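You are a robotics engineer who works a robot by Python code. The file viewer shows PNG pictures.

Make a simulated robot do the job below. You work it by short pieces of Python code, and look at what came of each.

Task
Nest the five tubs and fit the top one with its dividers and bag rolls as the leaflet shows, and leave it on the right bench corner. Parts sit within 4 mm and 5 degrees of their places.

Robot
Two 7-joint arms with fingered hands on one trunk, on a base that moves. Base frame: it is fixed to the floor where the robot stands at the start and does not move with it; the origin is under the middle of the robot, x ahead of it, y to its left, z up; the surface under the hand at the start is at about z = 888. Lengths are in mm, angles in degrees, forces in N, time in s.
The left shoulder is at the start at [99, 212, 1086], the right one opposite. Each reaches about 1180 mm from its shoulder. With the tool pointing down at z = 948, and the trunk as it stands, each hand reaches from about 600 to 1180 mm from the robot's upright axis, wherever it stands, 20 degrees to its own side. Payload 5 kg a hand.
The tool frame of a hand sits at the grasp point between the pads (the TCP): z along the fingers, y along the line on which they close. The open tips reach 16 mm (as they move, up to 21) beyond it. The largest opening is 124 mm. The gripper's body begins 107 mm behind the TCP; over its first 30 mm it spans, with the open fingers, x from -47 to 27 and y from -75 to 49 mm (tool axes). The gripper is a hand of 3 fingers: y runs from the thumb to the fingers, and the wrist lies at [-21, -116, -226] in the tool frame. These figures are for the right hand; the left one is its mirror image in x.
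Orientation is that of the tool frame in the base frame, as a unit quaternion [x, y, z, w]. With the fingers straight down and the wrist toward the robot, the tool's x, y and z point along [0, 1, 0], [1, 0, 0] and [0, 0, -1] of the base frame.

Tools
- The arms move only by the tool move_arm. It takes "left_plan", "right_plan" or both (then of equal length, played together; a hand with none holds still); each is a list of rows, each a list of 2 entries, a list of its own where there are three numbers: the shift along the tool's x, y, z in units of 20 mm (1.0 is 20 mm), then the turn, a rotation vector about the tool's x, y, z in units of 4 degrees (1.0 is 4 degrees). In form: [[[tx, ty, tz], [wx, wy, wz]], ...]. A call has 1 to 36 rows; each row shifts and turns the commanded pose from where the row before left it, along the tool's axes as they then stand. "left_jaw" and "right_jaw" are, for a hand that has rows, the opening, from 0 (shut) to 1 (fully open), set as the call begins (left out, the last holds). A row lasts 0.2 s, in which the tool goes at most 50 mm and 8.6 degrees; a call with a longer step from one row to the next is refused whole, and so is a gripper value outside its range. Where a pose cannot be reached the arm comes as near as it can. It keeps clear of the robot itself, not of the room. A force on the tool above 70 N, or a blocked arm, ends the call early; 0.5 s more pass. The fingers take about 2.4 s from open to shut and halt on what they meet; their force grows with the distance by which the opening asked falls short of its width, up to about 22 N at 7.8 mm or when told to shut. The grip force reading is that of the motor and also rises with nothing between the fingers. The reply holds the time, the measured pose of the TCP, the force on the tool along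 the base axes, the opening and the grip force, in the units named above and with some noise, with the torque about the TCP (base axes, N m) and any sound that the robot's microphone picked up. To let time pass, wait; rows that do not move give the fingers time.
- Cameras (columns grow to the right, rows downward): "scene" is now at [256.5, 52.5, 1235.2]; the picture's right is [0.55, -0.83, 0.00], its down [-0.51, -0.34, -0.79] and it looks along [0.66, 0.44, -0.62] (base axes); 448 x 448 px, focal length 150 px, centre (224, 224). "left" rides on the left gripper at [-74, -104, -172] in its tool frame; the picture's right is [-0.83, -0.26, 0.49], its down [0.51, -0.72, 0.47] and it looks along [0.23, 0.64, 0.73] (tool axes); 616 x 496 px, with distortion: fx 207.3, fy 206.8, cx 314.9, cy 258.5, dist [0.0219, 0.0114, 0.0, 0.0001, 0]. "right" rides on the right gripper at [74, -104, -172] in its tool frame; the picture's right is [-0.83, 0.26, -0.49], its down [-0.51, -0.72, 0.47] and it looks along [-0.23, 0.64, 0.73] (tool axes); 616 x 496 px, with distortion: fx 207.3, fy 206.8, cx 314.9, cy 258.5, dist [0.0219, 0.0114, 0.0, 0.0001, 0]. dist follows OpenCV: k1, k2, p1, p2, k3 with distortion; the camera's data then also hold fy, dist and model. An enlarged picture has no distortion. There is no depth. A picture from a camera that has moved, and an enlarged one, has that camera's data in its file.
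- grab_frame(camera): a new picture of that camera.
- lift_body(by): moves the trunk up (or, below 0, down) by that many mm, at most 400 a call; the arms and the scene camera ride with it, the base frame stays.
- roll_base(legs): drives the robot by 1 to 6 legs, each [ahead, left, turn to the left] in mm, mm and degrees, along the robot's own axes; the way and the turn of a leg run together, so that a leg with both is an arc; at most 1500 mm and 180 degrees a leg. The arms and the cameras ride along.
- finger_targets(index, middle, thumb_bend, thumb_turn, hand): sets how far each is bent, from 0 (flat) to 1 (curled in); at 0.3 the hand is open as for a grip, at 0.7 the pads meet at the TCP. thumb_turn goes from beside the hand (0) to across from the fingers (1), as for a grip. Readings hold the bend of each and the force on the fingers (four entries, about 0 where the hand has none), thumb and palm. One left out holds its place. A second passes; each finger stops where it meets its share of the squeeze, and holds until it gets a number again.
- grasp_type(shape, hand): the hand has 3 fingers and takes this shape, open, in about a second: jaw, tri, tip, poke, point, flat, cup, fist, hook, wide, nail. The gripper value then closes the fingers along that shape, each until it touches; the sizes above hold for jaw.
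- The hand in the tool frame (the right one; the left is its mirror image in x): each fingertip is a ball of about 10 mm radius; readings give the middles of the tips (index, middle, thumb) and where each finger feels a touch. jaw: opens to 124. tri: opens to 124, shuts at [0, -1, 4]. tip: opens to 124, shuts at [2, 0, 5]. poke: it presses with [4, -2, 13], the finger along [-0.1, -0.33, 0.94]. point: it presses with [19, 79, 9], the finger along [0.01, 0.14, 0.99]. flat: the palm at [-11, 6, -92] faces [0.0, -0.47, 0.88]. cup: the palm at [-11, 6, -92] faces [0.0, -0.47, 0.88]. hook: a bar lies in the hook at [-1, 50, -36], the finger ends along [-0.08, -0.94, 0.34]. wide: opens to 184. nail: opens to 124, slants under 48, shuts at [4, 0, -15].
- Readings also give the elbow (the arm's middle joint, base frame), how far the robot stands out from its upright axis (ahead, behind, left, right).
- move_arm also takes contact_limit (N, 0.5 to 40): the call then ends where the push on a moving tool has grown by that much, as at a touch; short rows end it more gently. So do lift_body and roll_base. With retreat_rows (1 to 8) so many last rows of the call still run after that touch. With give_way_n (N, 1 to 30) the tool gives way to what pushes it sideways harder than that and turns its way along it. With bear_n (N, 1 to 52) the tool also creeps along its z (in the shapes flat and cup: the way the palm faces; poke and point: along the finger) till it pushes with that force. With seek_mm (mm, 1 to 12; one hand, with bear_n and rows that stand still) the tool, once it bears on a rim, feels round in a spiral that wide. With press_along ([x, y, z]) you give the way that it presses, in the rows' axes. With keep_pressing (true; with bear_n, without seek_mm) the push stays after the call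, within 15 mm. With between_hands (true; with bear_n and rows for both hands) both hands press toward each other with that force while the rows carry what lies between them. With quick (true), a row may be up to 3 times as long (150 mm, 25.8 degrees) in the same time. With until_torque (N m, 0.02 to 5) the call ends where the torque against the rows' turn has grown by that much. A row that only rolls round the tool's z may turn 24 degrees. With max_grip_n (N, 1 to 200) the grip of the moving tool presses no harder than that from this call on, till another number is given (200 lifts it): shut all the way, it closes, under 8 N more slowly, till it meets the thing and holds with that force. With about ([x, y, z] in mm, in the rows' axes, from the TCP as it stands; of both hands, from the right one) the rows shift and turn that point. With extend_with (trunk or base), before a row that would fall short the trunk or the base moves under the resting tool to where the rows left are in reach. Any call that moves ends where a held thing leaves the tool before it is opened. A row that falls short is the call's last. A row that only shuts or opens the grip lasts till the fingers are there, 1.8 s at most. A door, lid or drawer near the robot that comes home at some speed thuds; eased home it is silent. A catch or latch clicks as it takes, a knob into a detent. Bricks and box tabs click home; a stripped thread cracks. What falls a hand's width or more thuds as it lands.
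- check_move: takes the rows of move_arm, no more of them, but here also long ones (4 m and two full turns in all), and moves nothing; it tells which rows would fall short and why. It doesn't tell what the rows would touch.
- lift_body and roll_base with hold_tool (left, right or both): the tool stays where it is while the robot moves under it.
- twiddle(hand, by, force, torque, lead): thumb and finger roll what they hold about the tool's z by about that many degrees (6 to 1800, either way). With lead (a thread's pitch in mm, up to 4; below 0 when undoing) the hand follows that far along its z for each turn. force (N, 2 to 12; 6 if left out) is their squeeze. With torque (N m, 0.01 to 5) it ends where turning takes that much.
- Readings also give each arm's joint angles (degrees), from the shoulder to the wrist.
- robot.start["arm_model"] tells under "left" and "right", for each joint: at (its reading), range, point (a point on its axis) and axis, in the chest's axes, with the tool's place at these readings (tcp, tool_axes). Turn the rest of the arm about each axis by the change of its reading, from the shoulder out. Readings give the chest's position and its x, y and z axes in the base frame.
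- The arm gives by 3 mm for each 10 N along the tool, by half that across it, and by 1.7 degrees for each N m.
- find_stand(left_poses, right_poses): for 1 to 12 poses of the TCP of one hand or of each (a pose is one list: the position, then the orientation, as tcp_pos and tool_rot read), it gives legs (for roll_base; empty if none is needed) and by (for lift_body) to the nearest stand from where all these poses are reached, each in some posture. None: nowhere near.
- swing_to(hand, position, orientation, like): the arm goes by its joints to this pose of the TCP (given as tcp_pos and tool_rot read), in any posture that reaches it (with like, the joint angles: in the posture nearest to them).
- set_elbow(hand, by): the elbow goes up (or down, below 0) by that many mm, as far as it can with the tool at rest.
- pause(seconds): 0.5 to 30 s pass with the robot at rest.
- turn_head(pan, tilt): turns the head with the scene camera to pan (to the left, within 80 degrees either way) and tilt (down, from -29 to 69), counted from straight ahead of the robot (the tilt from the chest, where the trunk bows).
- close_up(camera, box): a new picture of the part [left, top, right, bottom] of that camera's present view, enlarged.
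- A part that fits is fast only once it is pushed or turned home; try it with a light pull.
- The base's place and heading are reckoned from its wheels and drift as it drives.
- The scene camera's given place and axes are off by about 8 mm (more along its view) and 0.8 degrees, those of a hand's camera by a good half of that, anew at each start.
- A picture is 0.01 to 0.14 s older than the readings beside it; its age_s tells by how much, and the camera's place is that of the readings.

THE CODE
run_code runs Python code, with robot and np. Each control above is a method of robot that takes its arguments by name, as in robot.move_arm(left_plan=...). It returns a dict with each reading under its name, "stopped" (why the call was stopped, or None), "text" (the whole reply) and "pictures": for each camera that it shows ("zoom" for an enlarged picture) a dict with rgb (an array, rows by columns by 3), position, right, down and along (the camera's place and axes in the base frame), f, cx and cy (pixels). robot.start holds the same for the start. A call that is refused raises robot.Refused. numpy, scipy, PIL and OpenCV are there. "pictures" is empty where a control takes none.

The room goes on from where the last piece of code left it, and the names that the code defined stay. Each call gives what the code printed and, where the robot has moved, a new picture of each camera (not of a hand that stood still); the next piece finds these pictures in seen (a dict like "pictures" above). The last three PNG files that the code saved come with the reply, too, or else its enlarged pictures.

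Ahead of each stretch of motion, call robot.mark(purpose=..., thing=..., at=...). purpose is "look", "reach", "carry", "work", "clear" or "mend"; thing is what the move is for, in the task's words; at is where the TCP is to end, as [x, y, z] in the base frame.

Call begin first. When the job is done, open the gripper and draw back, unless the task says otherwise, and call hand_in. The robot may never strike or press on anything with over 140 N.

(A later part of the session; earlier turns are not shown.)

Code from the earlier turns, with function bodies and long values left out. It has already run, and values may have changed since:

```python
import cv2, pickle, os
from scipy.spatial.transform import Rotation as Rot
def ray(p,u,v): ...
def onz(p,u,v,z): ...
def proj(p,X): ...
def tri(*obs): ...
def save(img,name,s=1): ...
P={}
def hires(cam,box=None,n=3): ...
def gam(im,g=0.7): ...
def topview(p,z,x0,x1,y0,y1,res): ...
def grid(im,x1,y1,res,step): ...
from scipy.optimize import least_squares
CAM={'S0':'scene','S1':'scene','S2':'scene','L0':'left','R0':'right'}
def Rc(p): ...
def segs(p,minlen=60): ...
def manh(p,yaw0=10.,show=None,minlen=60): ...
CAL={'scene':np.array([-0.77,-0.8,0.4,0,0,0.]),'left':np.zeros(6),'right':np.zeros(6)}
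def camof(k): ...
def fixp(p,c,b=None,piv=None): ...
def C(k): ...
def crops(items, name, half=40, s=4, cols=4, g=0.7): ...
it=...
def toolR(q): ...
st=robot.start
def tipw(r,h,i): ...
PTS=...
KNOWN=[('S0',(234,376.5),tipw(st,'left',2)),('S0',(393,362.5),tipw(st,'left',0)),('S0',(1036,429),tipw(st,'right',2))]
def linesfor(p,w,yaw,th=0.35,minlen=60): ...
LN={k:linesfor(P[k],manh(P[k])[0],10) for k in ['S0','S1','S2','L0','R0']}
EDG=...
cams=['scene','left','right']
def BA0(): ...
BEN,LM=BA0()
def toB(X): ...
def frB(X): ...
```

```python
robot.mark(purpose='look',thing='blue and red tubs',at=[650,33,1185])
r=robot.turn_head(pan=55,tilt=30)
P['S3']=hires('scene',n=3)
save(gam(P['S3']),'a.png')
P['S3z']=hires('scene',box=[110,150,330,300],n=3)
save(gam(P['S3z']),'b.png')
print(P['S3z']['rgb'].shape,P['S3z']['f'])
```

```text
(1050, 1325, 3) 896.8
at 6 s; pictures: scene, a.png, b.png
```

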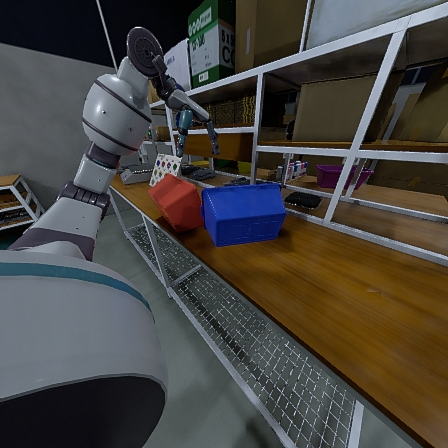

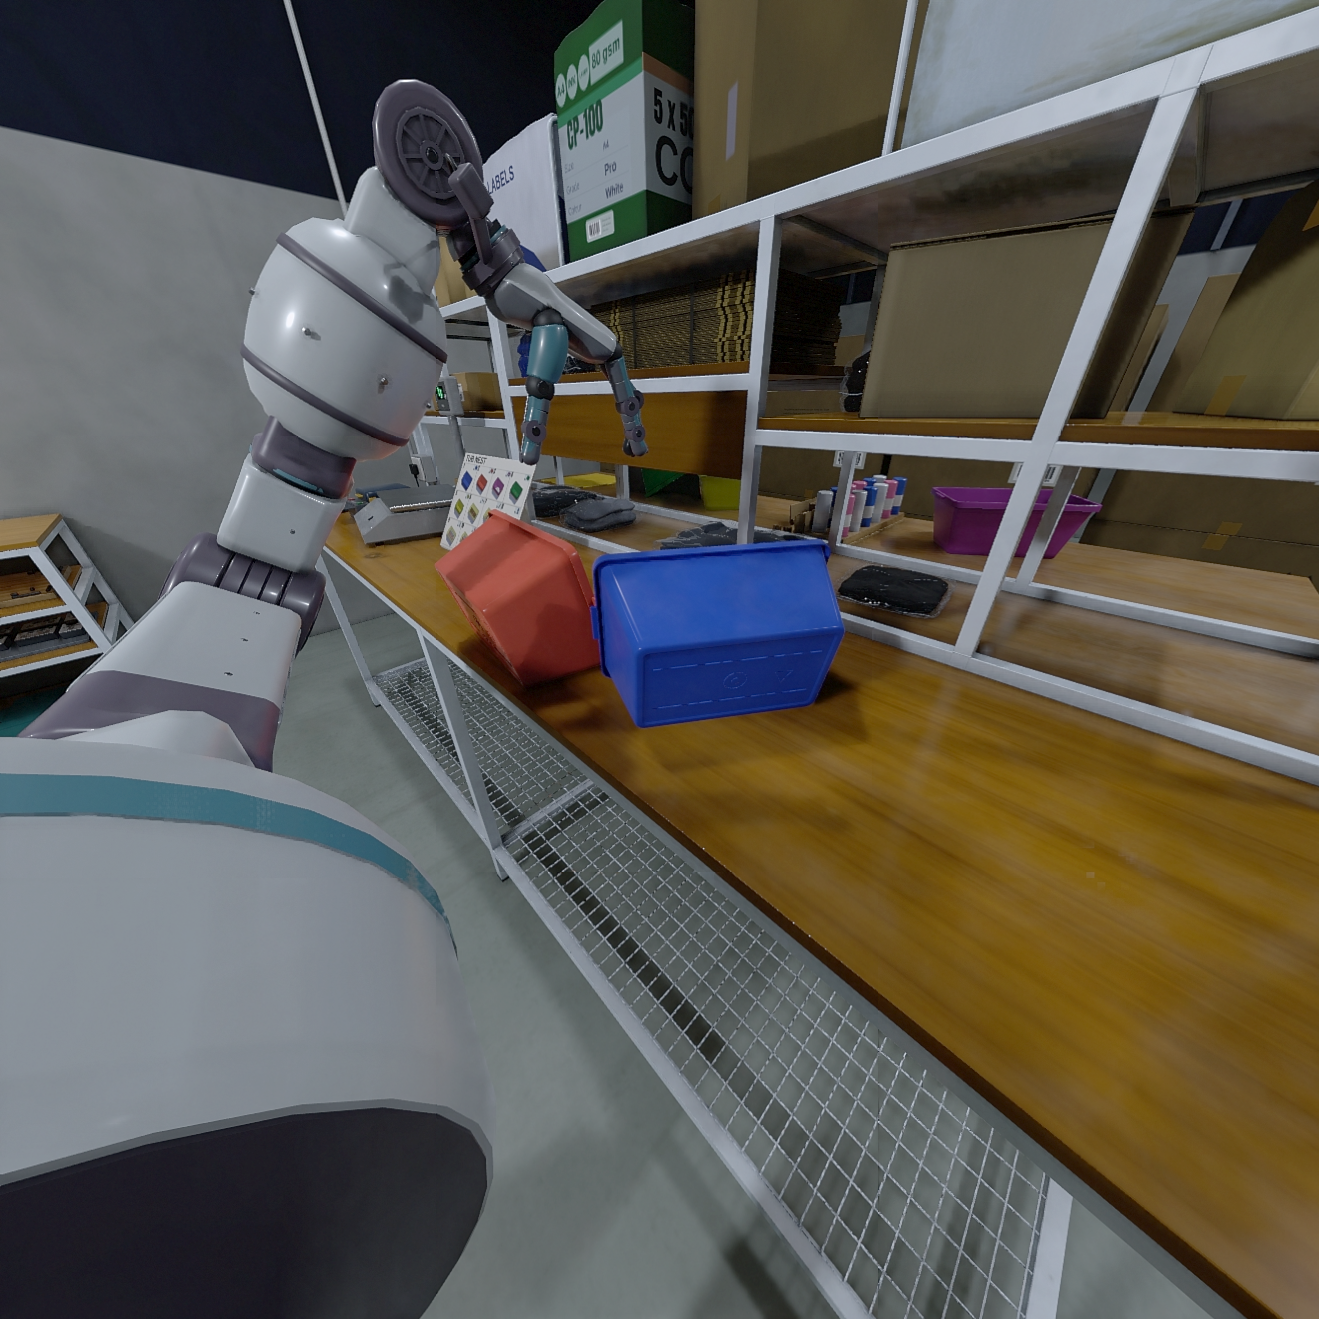

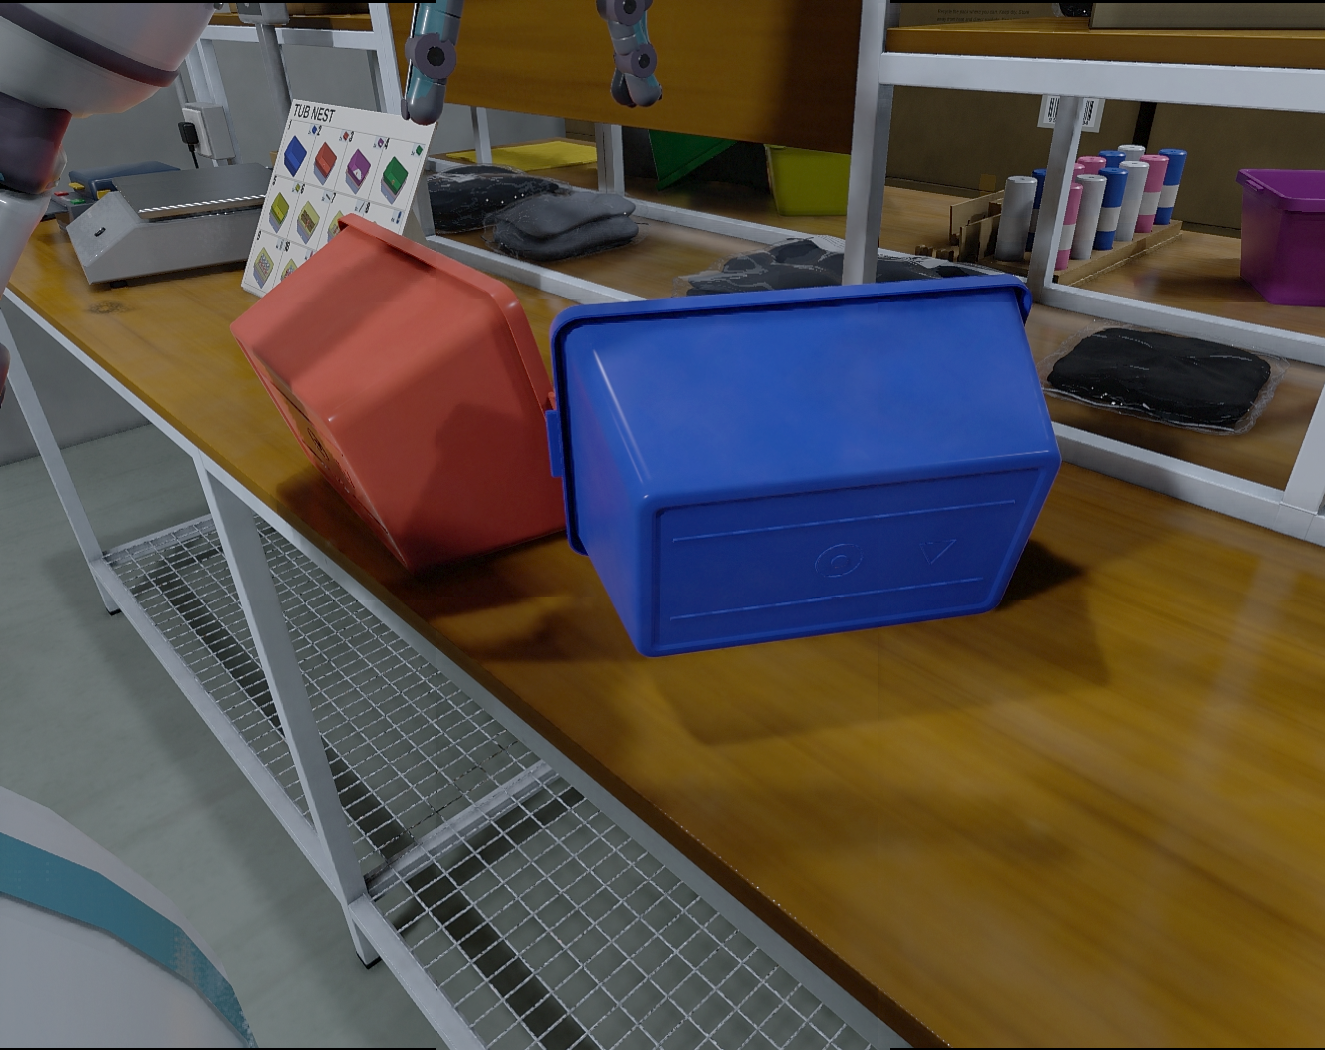

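```python
def rrect(a,b,r,z,n=5):
    pts=[]
    for sx,sy,t0 in [(1,1,0),(-1,1,90),(-1,-1,180),(1,-1,270)]:
        t=np.radians(t0+np.linspace(0,90,n))
        pts.append(np.stack([sx*(a-r)+r*np.cos(t),sy*(b-r)+r*np.sin(t),np.full(n,z)],1))
    return np.vstack(pts)
def tubparts(s):
    a0,b0,a1,b1,H,w,hl,r0,r1,tw,tl=s
    body=np.vstack([rrect(a0-2,b0-2,r0,0),rrect(a0,b0,r0,3),rrect(a1,b1,r1,H-2)])
    rim=np.vstack([rrect(a1+w-2,b1+w-2,r1+w-2,H),rrect(a1+w,b1+w,r1+w,H-2.5),rrect(a1+w,b1+w,r1+w,H-hl)])
    tab=np.array([[sx*(a1+w+tw),sy*tl,z] for sx in(1,-1) for sy in(1,-1) for z in(H-2,H-hl)])
    return [body,rim,tab]
from scipy.spatial import ConvexHull
def sdist(pts2,q):
    e=ConvexHull(pts2).equations
    return (q@e[:,:2].T+e[:,2]).max(1)
def cmask(im,col):
    im=im.astype(float); R,G,B=im[...,0],im[...,1],im[...,2]
    if col=='blue': return (B>1.55*G+4)&(B>1.8*R+4)
    if col=='red': return (R>1.75*G+3)&(B>0.52*G)&(R>1.6*B)
    if col=='purple': return (R>1.7*G+5)&(B>1.6*G+5)&(B>0.6*R)&(R>0.6*B)
    if col=='green': return (G>1.8*R+3)&(G>1.25*B+2)
    if col=='yellow': return (G>0.85*R)&(G<1.2*R)&(B<0.3*G)&(G>25)
def outline(k,col,box=None,step=6,excl=[]):
    m=cmask(cv2.GaussianBlur(P[k]['rgb'],(0,0),0.7),col).astype(np.uint8)
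    if box is not None:
        mm=np.zeros_like(m); mm[box[1]:box[3],box[0]:box[2]]=1; m*=mm
    m=cv2.morphologyEx(m,cv2.MORPH_CLOSE,np.ones((5,5),np.uint8)); m=cv2.morphologyEx(m,cv2.MORPH_OPEN,np.ones((3,3),np.uint8))
    cs,_=cv2.findContours(m,cv2.RETR_EXTERNAL,cv2.CHAIN_APPROX_NONE)
    A=[cv2.contourArea(c) for c in cs]
    c=np.vstack([c[:,0][::step] for c,a in zip(cs,A) if a>0.1*max(A)]).astype(float)
    valid=cv2.erode((P[k]['rgb'].max(2)>0).astype(np.uint8),np.ones((9,9),np.uint8),borderValue=0)
    c=c[valid[c[:,1].astype(int),c[:,0].astype(int)]>0]
    for l,t,r,b in excl: c=c[~((c[:,0]>l)&(c[:,0]<r)&(c[:,1]>t)&(c[:,1]<b))]
    return c
def Tm(R,p): T=np.eye(4);T[:3,:3]=R;T[:3,3]=p;return T
def ap(T,X): return np.asarray(X,float)@T[:3,:3].T+T[:3,3]
def Rz(d): return Rot.from_euler('z',d,degrees=True).as_matrix()
def Rx(d): return Rot.from_euler('x',d,degrees=True).as_matrix()
def Ry(d): return Rot.from_euler('y',d,degrees=True).as_matrix()
def sidepose(s,x,y,yaw,z0=888):
    # lying on its long side; tub z (opening) points horizontally along yaw, tilted up
    a0,b0,a1,b1,H,w,hl=s[:7]
    t=np.degrees(np.arctan2(b1+w-b0,H-hl-3))
    R=Rz(yaw-90)@Rx(-(90-t))
    Pz=np.vstack(tubparts(s)[:2])@R.T
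    return Tm(R,[x,y,z0-Pz[:,2].min()])
def silres(T,s,Q,c):
    d=np.min([sdist(proj(Q,ap(T,pt)),c) for pt in tubparts(s)],0)
    return d+0.5
def drawtub(im,Q,T,s,col=(255,255,0)):
    a0,b0,a1,b1,H,w,hl,r0,r1,tw,tl=s
    for loop in [rrect(a0,b0,r0,2),rrect(a1+w,b1+w,r1+w,H-1),rrect(a1+w,b1+w,r1+w,H-hl),rrect(a1-2,b1-2,r1,H)]:
        cv2.polylines(im,[np.round(proj(Q,ap(T,loop))*16).astype(np.int32)],True,col,1,cv2.LINE_AA,4)
    A,B=proj(Q,ap(T,rrect(a0,b0,r0,2)))[2::5],proj(Q,ap(T,rrect(a1,b1,r1,H)))[2::5]
    for a,b in zip(A,B): cv2.line(im,tuple(np.round(a).astype(int)),tuple(np.round(b).astype(int)),col,1,cv2.LINE_AA)
print(onz(C('S3z'),650,657,888),onz(C('S3z'),995,612,888),onz(C('S3z'),412,572,888))
OB={('blue',k):outline(k,'blue',bx) for k,bx in [('S3z',(500,250,1100,700)),('L0',(1100,450,1600,1060)),('R0',(0,300,220,830)),('S0',(350,440,680,700))]}
OB['red','S3z']=outline('S3z','red',(200,200,600,600),excl=[(535,380,600,600),(300,480,600,600)])
OB['red','L0']=outline('L0','red',(570,970,1270,1438),excl=[(860,1000,1040,1190),(1150,1020,1300,1310)])
s0=np.array([120,72,150,100,160,8,16,10,14,8,35.])
def fun(x):
    s=x[:11]; T={'blue':sidepose(s,*x[11:14]),'red':sidepose(s,*x[14:17])}
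    return np.r_[np.concatenate([silres(T[c],s,C(k),pts) for (c,k),pts in OB.items()]),(s-s0)/np.array([30,30,30,30,30,4,5,5,5,4,10])]
x=np.r_[s0,620,450,60,400,780,5]
for fs in [20,5,1]:
    sol=least_squares(fun,x,loss='cauchy',f_scale=fs,diff_step=1e-4); x=sol.x
print(x,np.median(np.abs(sol.fun)))
TS=x[:11]; TUB={'blue':sidepose(TS,*x[11:14]),'red':sidepose(TS,*x[14:17])}
for k,n in [('S3z','a.png'),('L0','b.png')]:
    im=gam(P[k]).copy()
    for c in TUB:
        drawtub(im,C(k),TUB[c],TS)
        for q in OB[c,k]: cv2.circle(im,(int(q[0]),int(q[1])),1,(0,255,0),-1)
    save(im[150:750,180:1150] if k=='S3z' else im[420:,560:1650],n,1.3 if k=='S3z' else 1)
```

```text
[460.35 458.58 888.  ] [671.04 361.77 888.  ] [373.77 640.12 888.  ]
[121.96  72.02 145.78  96.43 133.14   7.29  11.31  15.15  15.19   5.7   27.68 555.   394.79  65.79 350.46 742.98   2.39] 0.5935499519705445
at 6 s; pictures: a.png, b.png
```

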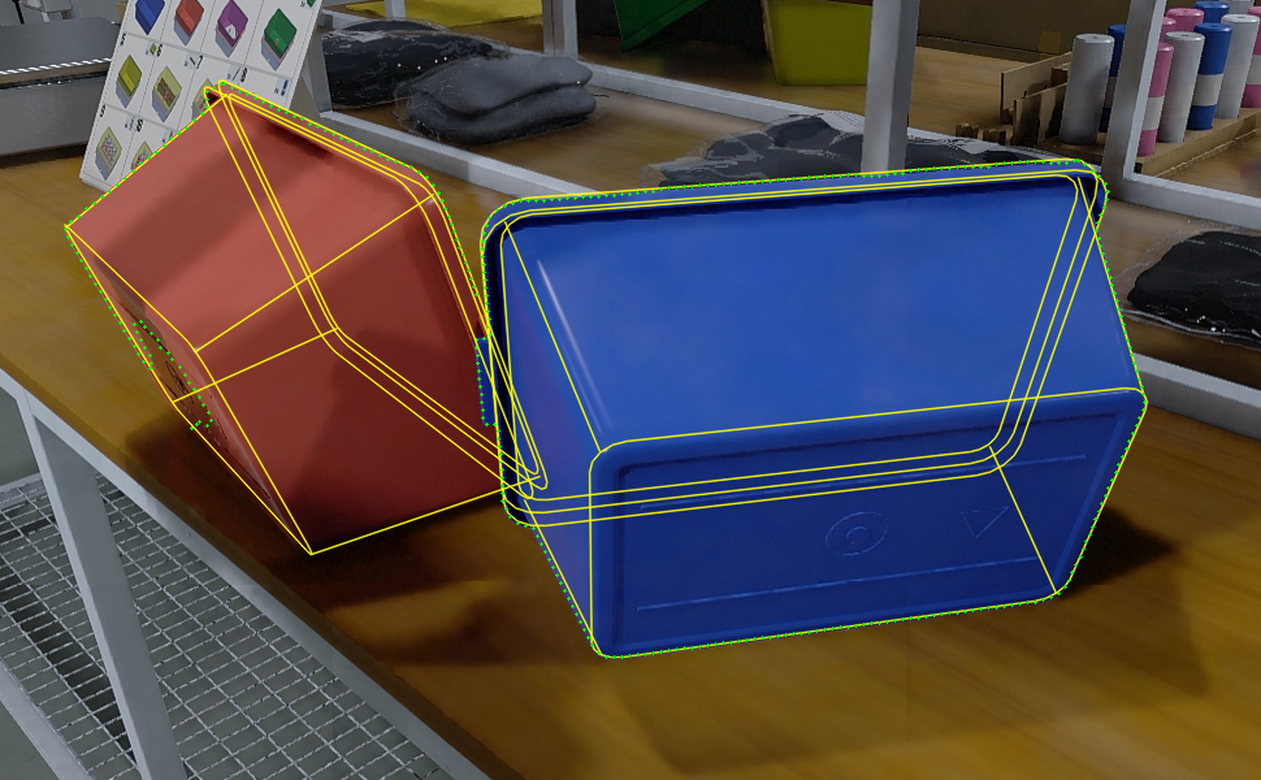

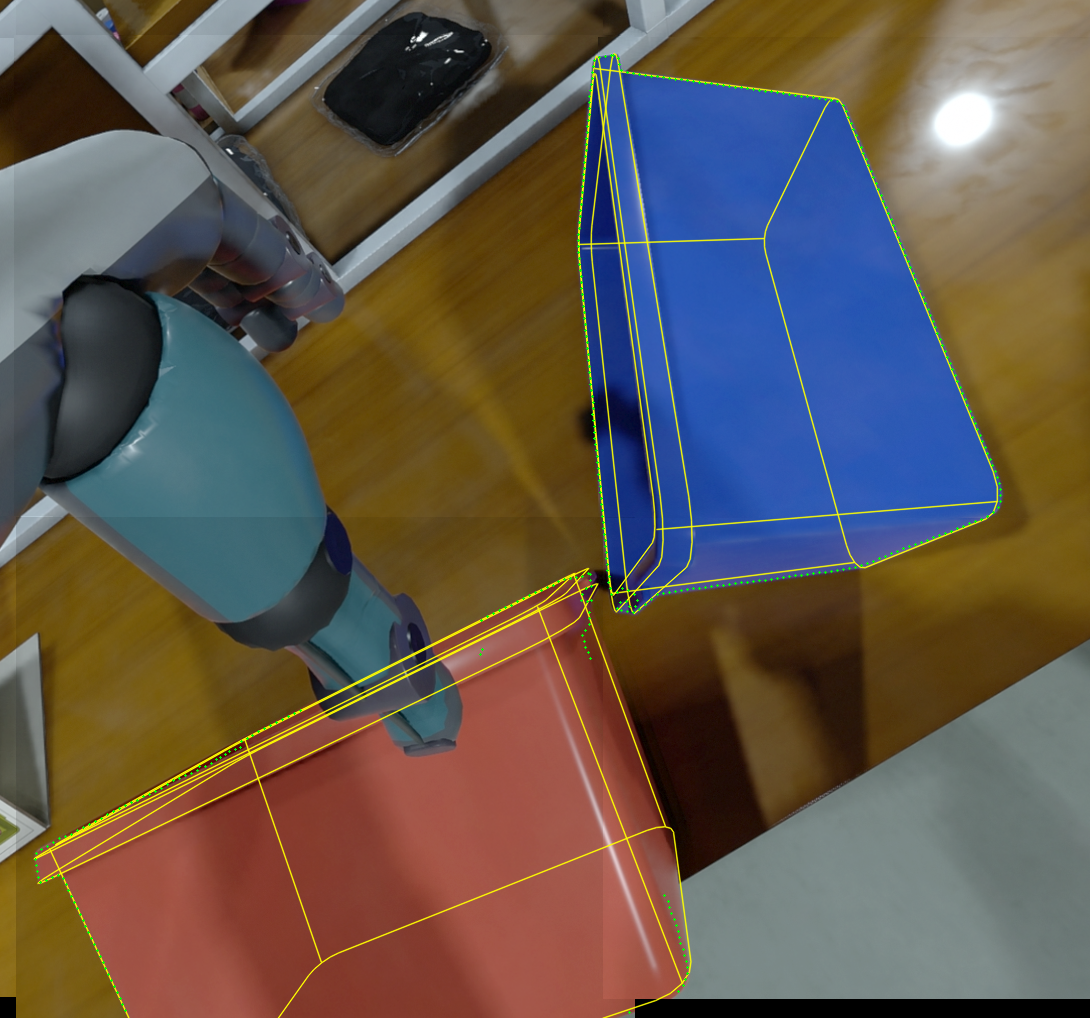

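```python
AM=robot.start['arm_model']
def fk(h,q,pts=False):
    m=AM[h]; T=np.eye(4); out=[]
    for i in range(7):
        a=np.array(m['axis'][i]); a=a/np.linalg.norm(a); p=np.array(m['point'][i])
        out.append(T[:3,:3]@p+T[:3,3])
        R=Rot.from_rotvec(a*np.radians(q[i]-m['at'][i])).as_matrix()
        T=T@Tm(R,p-R@p)
    U,_,V=np.linalg.svd(np.array(m['tool_axes']).T)
    T=T@Tm(U@V,m['tcp'])
    return (T,np.array(out)) if pts else T
def chestT(r):
    U,_,V=np.linalg.svd(np.array(r['chest axes']).T); return Tm(U@V,r['chest position'])
def toolT(r,h): return Tm(toolR(r[h+'_tool_rot']),r[h+'_tcp_pos'])
def ik(h,T,Tc,q0,reg=0.02):
    G=np.linalg.inv(Tc)@T; lo,hi=np.array(AM[h]['range']).T; q0=np.clip(np.array(q0,float),lo+1,hi-1)
    def f(q):
        F=fk(h,q); return np.r_[F[:3,3]-G[:3,3],np.degrees(Rot.from_matrix(F[:3,:3].T@G[:3,:3]).as_rotvec())*3,(q-q0)*reg]
    s=least_squares(f,q0,bounds=(lo,hi)); F,pts=fk(h,s.x,True)
    return s.x,np.linalg.norm(s.fun[:6]),ap(Tc,pts)
LAST=dict(r)
CMD={h:toolT(robot.start,h) for h in('left','right')}
def quat(T): return Rot.from_matrix(T[:3,:3]).as_quat()
def rowsof(T0,Ts):
    rows=[]
    for T in Ts:
        D=np.linalg.inv(T0)@T
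        rows.append([[float(v) for v in D[:3,3]/20],[float(v) for v in np.degrees(Rot.from_matrix(D[:3,:3]).as_rotvec())/4]]); T0=T
    return rows
from scipy.spatial.transform import Slerp
def dense(Ts,blend=25,v=36,w=6):
    # poly-line through the poses with rounded corners; returns poses and their cost
    pos=[Ts[0][:3,3]];qs=[quat(Ts[0])]
    for A,B in zip(Ts[:-1],Ts[1:]):
        L=max(np.linalg.norm(B[:3,3]-A[:3,3]),np.degrees(Rot.from_matrix(A[:3,:3].T@B[:3,:3]).magnitude())*v/w)
        n=max(1,int(np.ceil(L/1.0))); t=np.arange(1,n+1)/n
        pos+=list(A[:3,3]+t[:,None]*(B[:3,3]-A[:3,3]))
        qs+=list(Slerp([0,1],Rot.from_matrix([A[:3,:3],B[:3,:3]]))(t).as_quat())
    pos=np.array(pos);qs=np.array(qs)
    for i in range(1,len(qs)):
        if qs[i]@qs[i-1]<0: qs[i]*=-1
    X=np.hstack([pos,qs]); Y=X.copy(); N=len(X)
    for i in range(N):
        k=min(int(blend),i,N-1-i); Y[i]=X[i-k:i+k+1].mean(0)
    return Y
def path(Ts,n=None,v=36,w=6,blend=25,ease=(1,1),nmin=2):
    Y=dense(Ts,blend,v,w); N=len(Y)-1
    if n is None: n=max(nmin,int(np.ceil(N/v+1.2*ease[0]+1.5*ease[1])))
    t=(np.arange(n)+0.5); sp=np.ones(n)
    if ease[0]: sp=np.minimum(sp,t/(2.4*ease[0]))
    if ease[1]: sp=np.minimum(sp,(n-t)/(3.0*ease[1]))
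    s=np.cumsum(sp)/sp.sum()*N
    Z=np.stack([np.interp(s,np.arange(N+1),Y[:,j]) for j in range(7)],1)
    return [Tm(Rot.from_quat(z[3:]).as_matrix(),z[:3]) for z in Z]
def brief(r,hands=('left','right')):
    print('t',r['clock'],'stopped:',r['stopped'],'| base',r['robot x, y, heading'],'out',r['stands out'],'trunk',r['trunk travel left (down, up)'])
    for h in hands:
        T=toolT(r,h); e=np.linalg.inv(CMD[h])@T
        print(' ',h,'tcp',r[h+'_tcp_pos'],'off',T[:3,3]-CMD[h][:3,3],'%.1fdeg'%np.degrees(Rot.from_matrix(e[:3,:3]).magnitude()),'F',r[h+'_wrist_force'],'M',r[h+'_moment'],'w',r[h+'_grip_width'],'gf',r[h+'_grip_force'],'ff',r[h+'_finger forces'])
        print('    q',r[h+'_joint angles'],'elbow',r[h+'_elbow'],'tips',r[h+'_fingertips'])
    known=set(robot.start)|{'pictures'}
    for k in r:
        if k not in known: print('  *',k,r[k])
def sync(r,hands=('left','right')):
    global LAST
    LAST=r
    for h in hands: CMD[h]=toolT(r,h)
def move(L=None,R=None,lj=None,rj=None,quiet=False,**kw):
    global LAST
    n=max(len(x) for x in(L,R) if x is not None); a={}; ends={}
    for h,Ts,j in(('left',L,lj),('right',R,rj)):
        if Ts is None: continue
        Ts=list(Ts)+[Ts[-1]]*(n-len(Ts)); a[h+'_plan']=rowsof(CMD[h],Ts); ends[h]=Ts[-1]
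        if j is not None: a[h+'_jaw']=float(j)
    r=robot.move_arm(**a,**kw); LAST=r
    for h in ends: CMD[h]=ends[h]
    if not quiet or r['stopped']: brief(r,list(ends))
    if r['stopped'] or any(k in kw for k in('bear_n','give_way_n')): sync(r,list(ends))
    return r
def check(L=None,R=None):
    a={}
    for h,Ts in(('left',L),('right',R)):
        if Ts is not None: a[h+'_plan']=rowsof(CMD[h],Ts)
    return robot.check_move(**a)['text']
def rimgrasp(d=25,phi=20,x=0,back=0,side=-1):
    a0,b0,a1,b1,H=TS[:5]; al=np.arctan2(b1-b0,H-5)
    dn=np.array([0,np.sin(al),-np.cos(al)]); n=np.array([0,np.cos(al),np.sin(al)])
    p=np.array([x,-(b1-1),H-2])+dn*(d-2-back); f=np.radians(phi)
    z=dn*np.cos(f)+n*np.sin(f); y=n*np.cos(f)-dn*np.sin(f)
    G=Tm(np.stack([np.cross(y,z),y,z],1),p)
    return G if side==-1 else Tm(Rz(180),[0,0,0])@G
Tc0=chestT(robot.start)
for h,c in(('right','blue'),('left','red')):
    G=TUB[c]@rimgrasp()
    print(c,G[:3,3],G[:3,1],G[:3,2])
    for Tc in (Tc0,Tm(Ry(15),[40,0,1280]),Tm(Ry(0),[0,0,1380])):
        q,e,pts=ik(h,G,Tc,AM[h]['at']); print(q,round(e,1),pts[3],pts[5])
print(check(L=[TUB['red']@rimgrasp(back=70),TUB['red']@rimgrasp()],R=[TUB['blue']@rimgrasp(back=70),TUB['blue']@rimgrasp()]))
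print(robot.find_stand(left_poses=[list(map(float,np.r_[G[:3,3],quat(G)])) for G in [TUB['red']@rimgrasp(back=70),TUB['red']@rimgrasp()]],right_poses=[list(map(float,np.r_[G[:3,3],quat(G)])) for G in [TUB['blue']@rimgrasp(back=70),TUB['blue']@rimgrasp()]]))
```

```text
blue [ 588.37  469.02 1072.84] [ 0.29  0.65 -0.7 ] [-0.29 -0.64 -0.72]
[150.68 -23.   -89.98  53.54 114.48 -86.9   13.88] 57.8 [ 486.33    8.72 1263.47] [ 611.6   429.85 1320.84]
[110.12 -23.   -89.99  54.9   95.32 -82.8   13.98] 56.2 [ 483.96    8.22 1312.86] [ 611.14  432.52 1324.37]
[ 84.76 -23.   -90.    51.06  84.5  -78.43  10.15] 63.3 [ 444.57    8.22 1341.1 ] [ 599.79  422.99 1326.95]
red [ 431.78  746.38 1072.84] [ 0.72  0.03 -0.7 ] [-0.7  -0.03 -0.72]
[ -66.     83.29  128.61   90.03   91.19 -115.     -3.58] 28.9 [  75.69  690.63 1114.27] [ 464.7   766.35 1312.4 ]
[   9.27   80.01   22.28   87.19   78.25 -112.95   -4.61] 0.0 [  85.41  685.25 1202.31] [ 505.27  770.75 1315.1 ]
[  10.27   70.81    5.11   81.73   67.56 -109.41   -7.58] 0.0 [  82.68  664.61 1234.64] [ 505.26  770.75 1315.1 ]
right hand would fall short: row 1, 2 (row 1: joint 2 at its end (1 is at the shoulder); short by 134.0 mm and 21.0 degrees; no clear posture reaches the last pose from here; it does with the base 0.0 mm ahead and 100.0 to the left and the trunk moved by 150.0; it does with the tool turned by [27.0, -12.0, 0.0] degrees about the base axes; with extend_with the robot looks for a place from which the rows are in reach)
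left fingertips at the last pose, as now bent (base frame): [[480.0, 740.0, 1021.0], [479.0, 765.0, 1020.0], [379.0, 745.0, 1122.0]]
right fingertips at the last pose, as now bent (base frame): [[599.0, 516.0, 1020.0], [622.0, 506.0, 1019.0], [566.0, 420.0, 1121.0]]
{'stopped': None, 'text': 'legs: [[225.0, 225.0, 0.0]]\nby: 0.0', 'legs': [[225.0, 225.0, 0.0]], 'by': 0.0, 'pictures': {}}
at 6 s; pictures: scene
```

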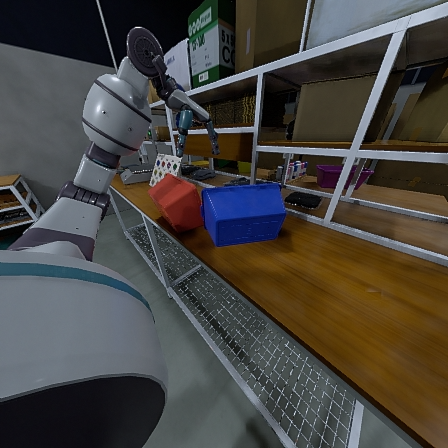

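```python
robot.mark(purpose='reach',thing='blue tub',at=[650,33,1185])
r=robot.lift_body(by=250,hold_tool='both')
brief(r); LAST=r
print(r['chest position'],r['chest axes'],r['head pan, tilt'])
```

```text
t 10.4 stopped: None | base [1.0, 0.0, -0.2] out [746.0, 260.0, 728.0, 499.0] trunk [-525.0, 38.0]
  left tcp [499.9, 622.1, 1194.2] off [ 1.   0.7 -0.7] 0.1deg F [0.5, 0.6, -0.4] M [-0.04, -0.01, -0.01] w 123.5 gf 0.0 ff [0.0, 0.0, 0.0, 0.1, 0.0, 0.0]
    q [16.6, 58.5, 39.5, 114.3, 66.6, -99.4, 2.8] elbow [68.8, 633.0, 1111.4] tips [[-9.4, 71.2, 4.1], [16.1, 71.8, 5.4], [0.4, -72.6, 2.2]]
  right tcp [649.6, 33.3, 1183.8] off [-0.5  0.1 -1. ] 0.0deg F [-0.5, -0.1, -0.6] M [0.0, -0.02, 0.02] w 123.4 gf 0.1 ff [0.0, 0.0, 0.0, 0.1, 0.1, 0.0]
    q [103.6, 30.0, -79.0, 115.8, 55.9, -95.3, 80.9] elbow [468.7, -420.3, 1332.5] tips [[9.0, 70.4, 3.6], [-16.2, 72.0, 4.6], [0.0, -71.7, 2.2]]
[16.3, -0.5, 1344.9] [[0.9635, 0.0, -0.2677], [0.0, 1.0, -0.0001], [0.2677, 0.0001, 0.9635]] [54.9, 30.1]
at 10 s; pictures: scene
```

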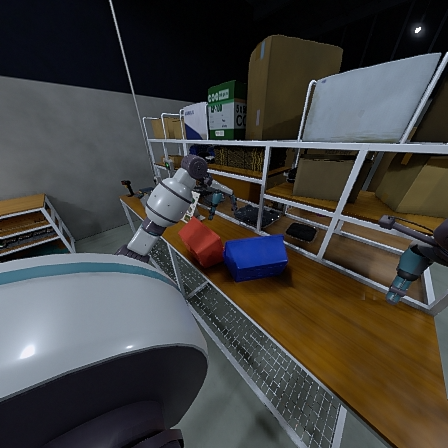

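```python
Tc1=chestT(r); b=r['robot x, y, heading']; CH=np.linalg.inv(Tm(Rz(b[2]),[b[0],b[1],0]))@Tc1
def standT(x,y,a): return Tm(Rz(a),[x,y,0])
def margin(h,q):
    lo,hi=np.array(AM[h]['range']).T; return np.minimum(q-lo,hi-q).min()
def ikseq(h,Ts,Tc,q0,verb=False):
    out=[];q=np.array(q0,float)
    for T in Ts:
        q,e,pts=ik(h,T,Tc,q); out.append((q,e,pts))
        if verb: print('  ',np.round(q),'err %.1f'%e,'elb',np.round(pts[3]),'wr',np.round(pts[5]))
    return out
Gb=TUB['blue']@rimgrasp(); Gr=TUB['red']@rimgrasp()
for sx,sy,sa in [(-100,480,9.4),(-60,420,20),(-50,350,30),(-120,550,9.4)]:
    B=standT(sx,sy,sa); Tc=B@CH; print('stand',sx,sy,sa,toB([sx,sy,0]))
    up_b=B@Tm(Rz(0),[680,-200,1030]); up_r=B@Tm(Rz(0),[680,200,1030])
    up_b=up_b@Tm(Rz(-90),[0,0,0]); up_r=up_r@Tm(Rz(-90),[0,0,0])
    ikseq('right',[CMD['right'],TUB['blue']@rimgrasp(back=70),Gb,up_b@rimgrasp()],Tc,LAST['right_joint angles'],True)
    ikseq('left',[CMD['left'],TUB['red']@rimgrasp(back=70),Gr,up_r@rimgrasp()],Tc,LAST['left_joint angles'],True)
```

```text
stand -100 480 9.4 [-470.67  778.39    0.  ]
   [102.  83. -77. 103.  73. -67.  32.] err 0.0 elb [ 137. -173. 1341.] wr [ 534.   12. 1410.]
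   [104.  23. -87.  78.  88. -99.  -1.] err 0.0 elb [ 443.  202. 1330.] wr [ 664.  586. 1346.]
   [102.  31. -88.  87.  87. -98.   1.] err 0.0 elb [ 428.  138. 1315.] wr [ 638.  528. 1315.]
   [ 84.  68. -78. 144.  14. -77.  82.] err 7.9 elb [ 239. -114. 1269.] wr [ 315.  323. 1277.]
   [  72.   25.  -39.  124.   40. -115.   48.] err 0.0 elb [ 248.  935. 1115.] wr [ 383.  643. 1420.]
   [  83.   37.  -57.   95.   79. -115.   45.] err 0.0 elb [ 226. 1018. 1206.] wr [ 568.  773. 1345.]
   [  78.   43.  -57.  106.   80. -113.   50.] err 0.0 elb [ 184. 1048. 1186.] wr [ 505.  771. 1315.]
   [ 67.  65. -59. 144.  13. -79.  74.] err 6.5 elb [  19. 1140. 1209.] wr [ 241.  762. 1276.]
stand -60 420 20 [-441.05  712.65    0.  ]
   [106.  99. -81. 117.  71. -69.  41.] err 0.0 elb [ 169. -231. 1344.] wr [ 534.   12. 1410.]
   [105.  32. -89.  88.  91. -98.  10.] err 0.0 elb [ 521.  167. 1337.] wr [ 664.  586. 1346.]
   [103.  40. -90.  97.  89. -96.  12.] err 0.0 elb [ 508.  105. 1323.] wr [ 638.  528. 1315.]
   [ 88.  68. -82. 144.  14. -77.  84.] err 7.9 elb [ 385. -101. 1281.] wr [ 377.  342. 1277.]
   [  69.   19.  -37.  125.   40. -115.   40.] err 0.0 elb [ 217.  891. 1092.] wr [ 383.  643. 1420.]
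   [  85.   32.  -60.   93.   78. -115.   38.] err 0.0 elb [ 201.  980. 1210.] wr [ 568.  773. 1345.]
   [  81.   38.  -60.  104.   79. -113.   43.] err 0.0 elb [ 153. 1008. 1188.] wr [ 505.  771. 1315.]
   [ 67.  65. -59. 144.  13. -79.  74.] err 6.5 elb [ -65. 1091. 1210.] wr [ 223.  760. 1276.]
stand -50 350 30 [-442.66  641.95    0.  ]
   [109. 110. -83. 126.  68. -74.  48.] err 0.0 elb [ 209. -280. 1337.] wr [ 534.   12. 1410.]
   [105.  38. -88.  90.  91. -98.  16.] err 0.0 elb [ 565.  154. 1335.] wr [ 664.  586. 1346.]
   [103.  45. -89.  99.  90. -96.  18.] err 0.0 elb [ 557.   93. 1321.] wr [ 638.  528. 1315.]
   [ 89.  68. -83. 144.  14. -76.  84.] err 7.9 elb [ 479.  -86. 1283.] wr [ 394.  349. 1277.]
   [  66.   10.  -32.  120.   36. -115.   25.] err 0.0 elb [ 175.  799. 1062.] wr [ 383.  643. 1420.]
   [  88.   24.  -61.   84.   74. -115.   27.] err 0.0 elb [ 167.  909. 1217.] wr [ 568.  773. 1345.]
   [  83.   30.  -61.   96.   75. -114.   31.] err 0.0 elb [ 114.  937. 1189.] wr [ 505.  771. 1315.]
   [ 64.  64. -56. 144.  13. -79.  73.] err 6.5 elb [-171. 1007. 1200.] wr [ 170.  734. 1276.]
stand -120 550 9.4 [-478.93  850.72    0.  ]
   [101.  84. -77.  95.  77. -64.  22.] err 0.0 elb [ 112. -105. 1341.] wr [ 534.   12. 1410.]
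   [105.  29. -88.  79.  88. -99.  -6.] err 0.0 elb [ 413.  221. 1336.] wr [ 664.  586. 1346.]
   [103.  37. -89.  88.  87. -97.  -5.] err 0.0 elb [ 391.  160. 1322.] wr [ 638.  528. 1315.]
   [ 84.  68. -78. 144.  14. -77.  82.] err 7.9 elb [ 219.  -44. 1269.] wr [ 295.  392. 1277.]
   [  75.   18.  -45.  120.   37. -115.   52.] err 0.0 elb [ 265.  956. 1129.] wr [ 383.  643. 1420.]
   [  85.   30.  -59.   92.   78. -115.   49.] err 0.0 elb [ 246. 1042. 1204.] wr [ 568.  773. 1345.]
   [  80.   35.  -59.  103.   79. -114.   55.] err 0.0 elb [ 210. 1072. 1179.] wr [ 505.  771. 1315.]
   [ 69.  65. -61. 144.  13. -78.  75.] err 6.5 elb [  -0. 1212. 1218.] wr [ 221.  832. 1276.]
at 10 s; pictures: none, as the robot has not moved
```

```python
def leg(p0,p1):
    th=np.radians(p1[2]-p0[2]); d=Rz(-p0[2])[:2,:2]@(np.array(p1[:2],float)-np.array(p0[:2],float))
    if abs(th)>1e-4:
        V=np.array([[np.sin(th),-(1-np.cos(th))],[1-np.cos(th),np.sin(th)]])/th; d=np.linalg.solve(V,d)
    return [float(d[0]),float(d[1]),float(np.degrees(th))]
lg=leg(LAST['robot x, y, heading'],[-130,480,14]); print(lg)
robot.mark(purpose='reach',thing='blue tub',at=[650,33,1185])
r=robot.roll_base(legs=[lg],hold_tool='both'); brief(r); sync(r)
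r=robot.turn_head(pan=0,tilt=35); LAST=r
P['S4']=hires('scene',n=3); save(gam(P['S4']),'a.png')
print(r['chest position'],r['chest axes'],P['S4']['position'],P['S4']['along'])
```

```text
[-72.57111742931426, 493.523552473784, 14.2]
t 21.0 stopped: None | base [-126.9, 479.8, 14.5] out [748.0, 260.0, 443.0, 768.0] trunk [-525.0, 39.0]
  left tcp [502.6, 628.7, 1194.2] off [ 3.7  7.3 -0.7] 0.8deg F [0.5, 0.3, 0.6] M [0.03, 0.01, 0.0] w 123.7 gf 0.0 ff [0.0, 0.0, 0.0, 0.1, 0.0, 0.0]
    q [75.1, 20.4, -43.5, 117.1, 39.7, -109.9, 46.0] elbow [208.4, 935.3, 1130.6] tips [[-9.4, 71.2, 4.1], [16.1, 71.8, 5.4], [0.4, -72.6, 2.2]]
  right tcp [658.8, 40.2, 1183.7] off [ 8.7  7.  -1.1] 0.8deg F [0.3, 0.1, 0.3] M [0.03, 0.03, 0.01] w 123.4 gf 0.1 ff [0.0, 0.1, 0.0, 0.1, 0.0, 0.1]
    q [97.6, 86.5, -73.4, 100.2, 73.4, -66.3, 30.2] elbow [139.4, -158.7, 1344.2] tips [[9.0, 70.4, 3.6], [-16.2, 72.0, 4.6], [0.0, -71.7, 2.2]]
[-112.8, 483.1, 1347.0] [[0.9323, 0.2466, -0.2646], [-0.2557, 0.9667, 0.0], [0.2558, 0.0677, 0.9644]] [  38.2  523.1 1517.1] [ 0.79  0.21 -0.57]
at 23 s; pictures: scene, right, left, a.png
```

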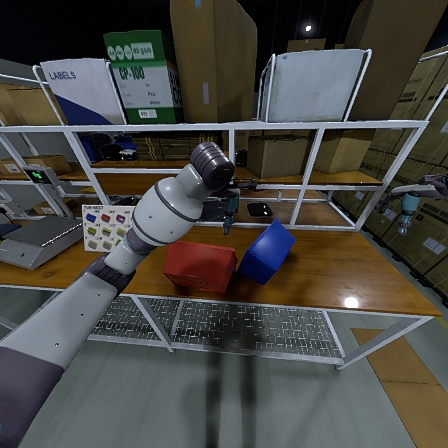

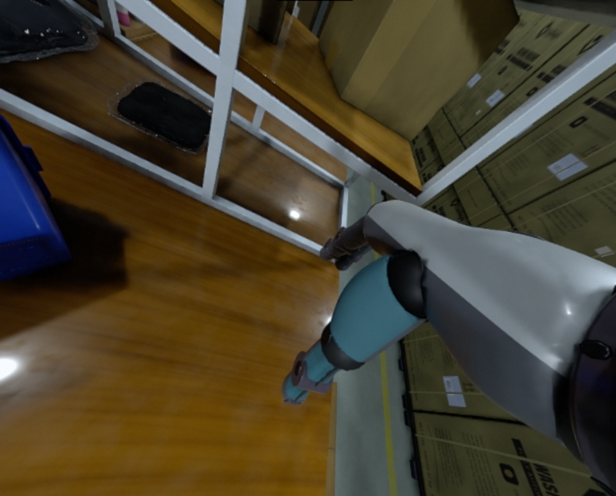

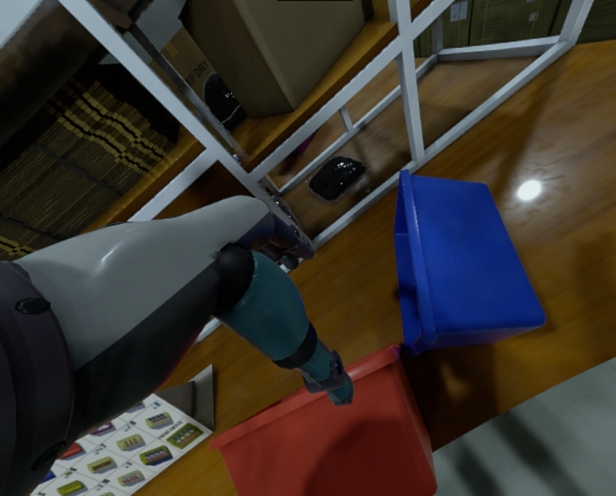

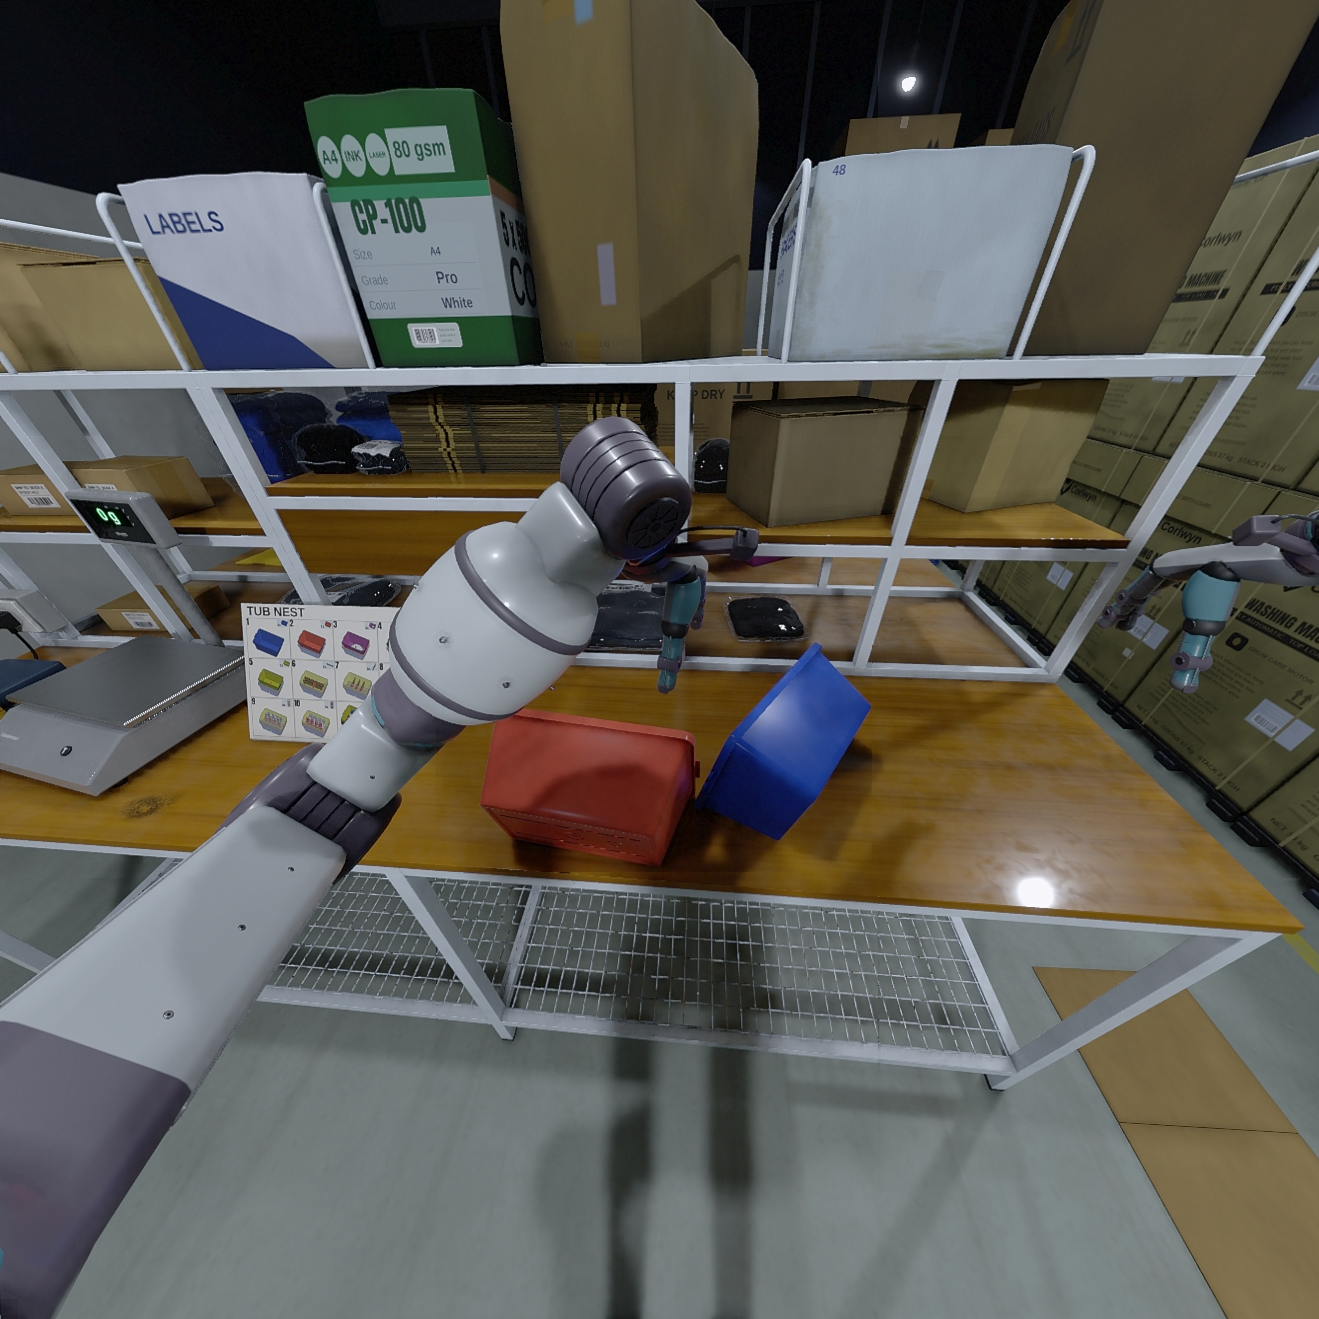

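```python
P['S4z']=hires('scene',box=[150,205,310,305],n=2)
P['L4']=hires('left',n=3); P['R4']=hires('right',n=3)
OB={('blue','S4z'):outline('S4z','blue'),('blue','L4'):outline('L4','blue',(1100,450,1600,1060)),('blue','R4'):outline('R4','blue',(0,300,240,830)),
('red','S4z'):outline('S4z','red'),('red','L4'):outline('L4','red',(570,970,1270,1438),excl=[(860,1000,1040,1190)])}
def fitside(c,obs,x0):
    f=lambda x:np.concatenate([silres(sidepose(TS,*x),TS,C(k),pts) for (cc,k),pts in obs.items() if cc==c])
    x=np.array(x0,float)
    for fs in [10,3,1]:
        s=least_squares(f,x,loss='cauchy',f_scale=fs,diff_step=1e-4); x=s.x
    print(c,x,np.median(np.abs(s.fun))); return sidepose(TS,*x)
TUB['blue']=fitside('blue',OB,[555,395,66]); TUB['red']=fitside('red',OB,[350,743,3])
for k,n in [('S4z','a.png'),('L4','b.png')]:
    im=gam(P[k]).copy()
    for c in TUB:
        drawtub(im,C(k),TUB[c],TS)
        for q in OB[c,k]: cv2.circle(im,(int(q[0]),int(q[1])),1,(0,255,0),-1)
    save(im if k=='S4z' else im[420:,560:1650],n,1.2 if k=='S4z' else 0.8)
print(onz(C('S4'),1301,927,887),onz(C('S4'),0,838,887),onz(C('S4'),1058,682,888))
```

```text
blue [561.94 398.11  66.36] 1.117740612237185
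red [352.03 745.68   2.96] 2.1066489892167226
[ 502.08 -203.96  887.  ] [ 163.51 1666.04  887.  ] [1008.44 -127.68  888.  ]
at 23 s; pictures: a.png, b.png
```

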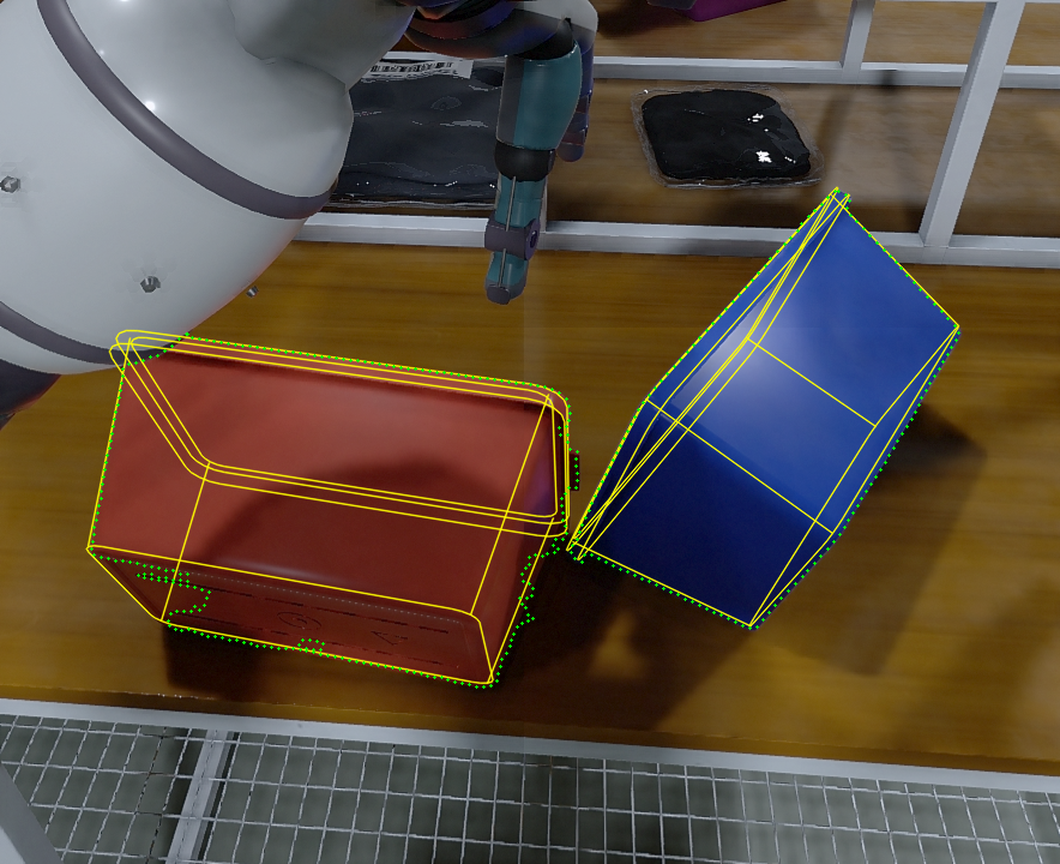

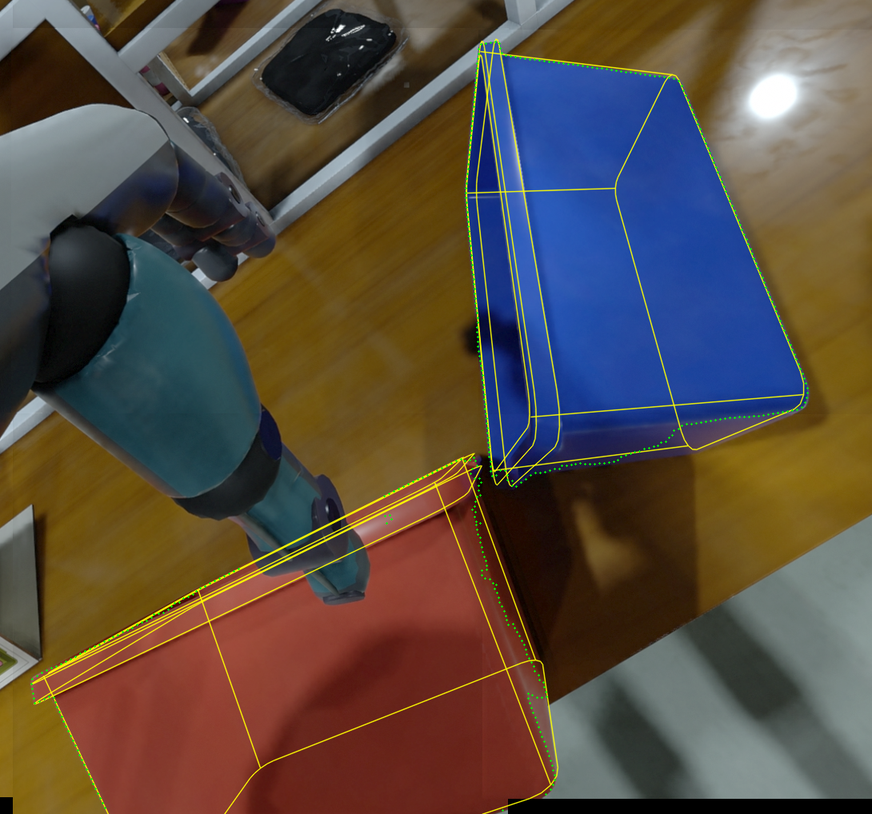

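```python
def mix(A,B,t):
    return Tm(Slerp([0,1],Rot.from_matrix([A[:3,:3],B[:3,:3]]))(t).as_matrix(),A[:3,3]*(1-t)+B[:3,3]*t)
def up(T,dz=0,dx=0,dy=0): T=T.copy(); T[:3,3]+=[dx,dy,dz]; return T
def at(T): return [round(float(v),1) for v in T[:3,3]]
PHI=22
preL=TUB['red']@rimgrasp(phi=PHI,back=55); preR=TUB['blue']@rimgrasp(phi=PHI,back=55)
midR=mix(CMD['right'],up(preR,90),0.75); midR[2,3]=1195
R=path([CMD['right'],midR]); L=path([CMD['left'],up(mix(CMD['left'],preL,0.7),20,dx=20),preL],n=len(R))
print(len(R),at(preL),at(midR)); print(check(L,R))
```

```text
13 [482.8, 752.4, 1096.7] [625.5, 398.6, 1195.0]
every row is in reach
left fingertips at the last pose, as now bent (base frame): [[533.0, 745.0, 1047.0], [531.0, 770.0, 1046.0], [428.0, 749.0, 1144.0]]
right fingertips at the last pose, as now bent (base frame): [[658.0, 447.0, 1155.0], [677.0, 431.0, 1155.0], [583.0, 353.0, 1233.0]]
at 23 s; pictures: scene
```

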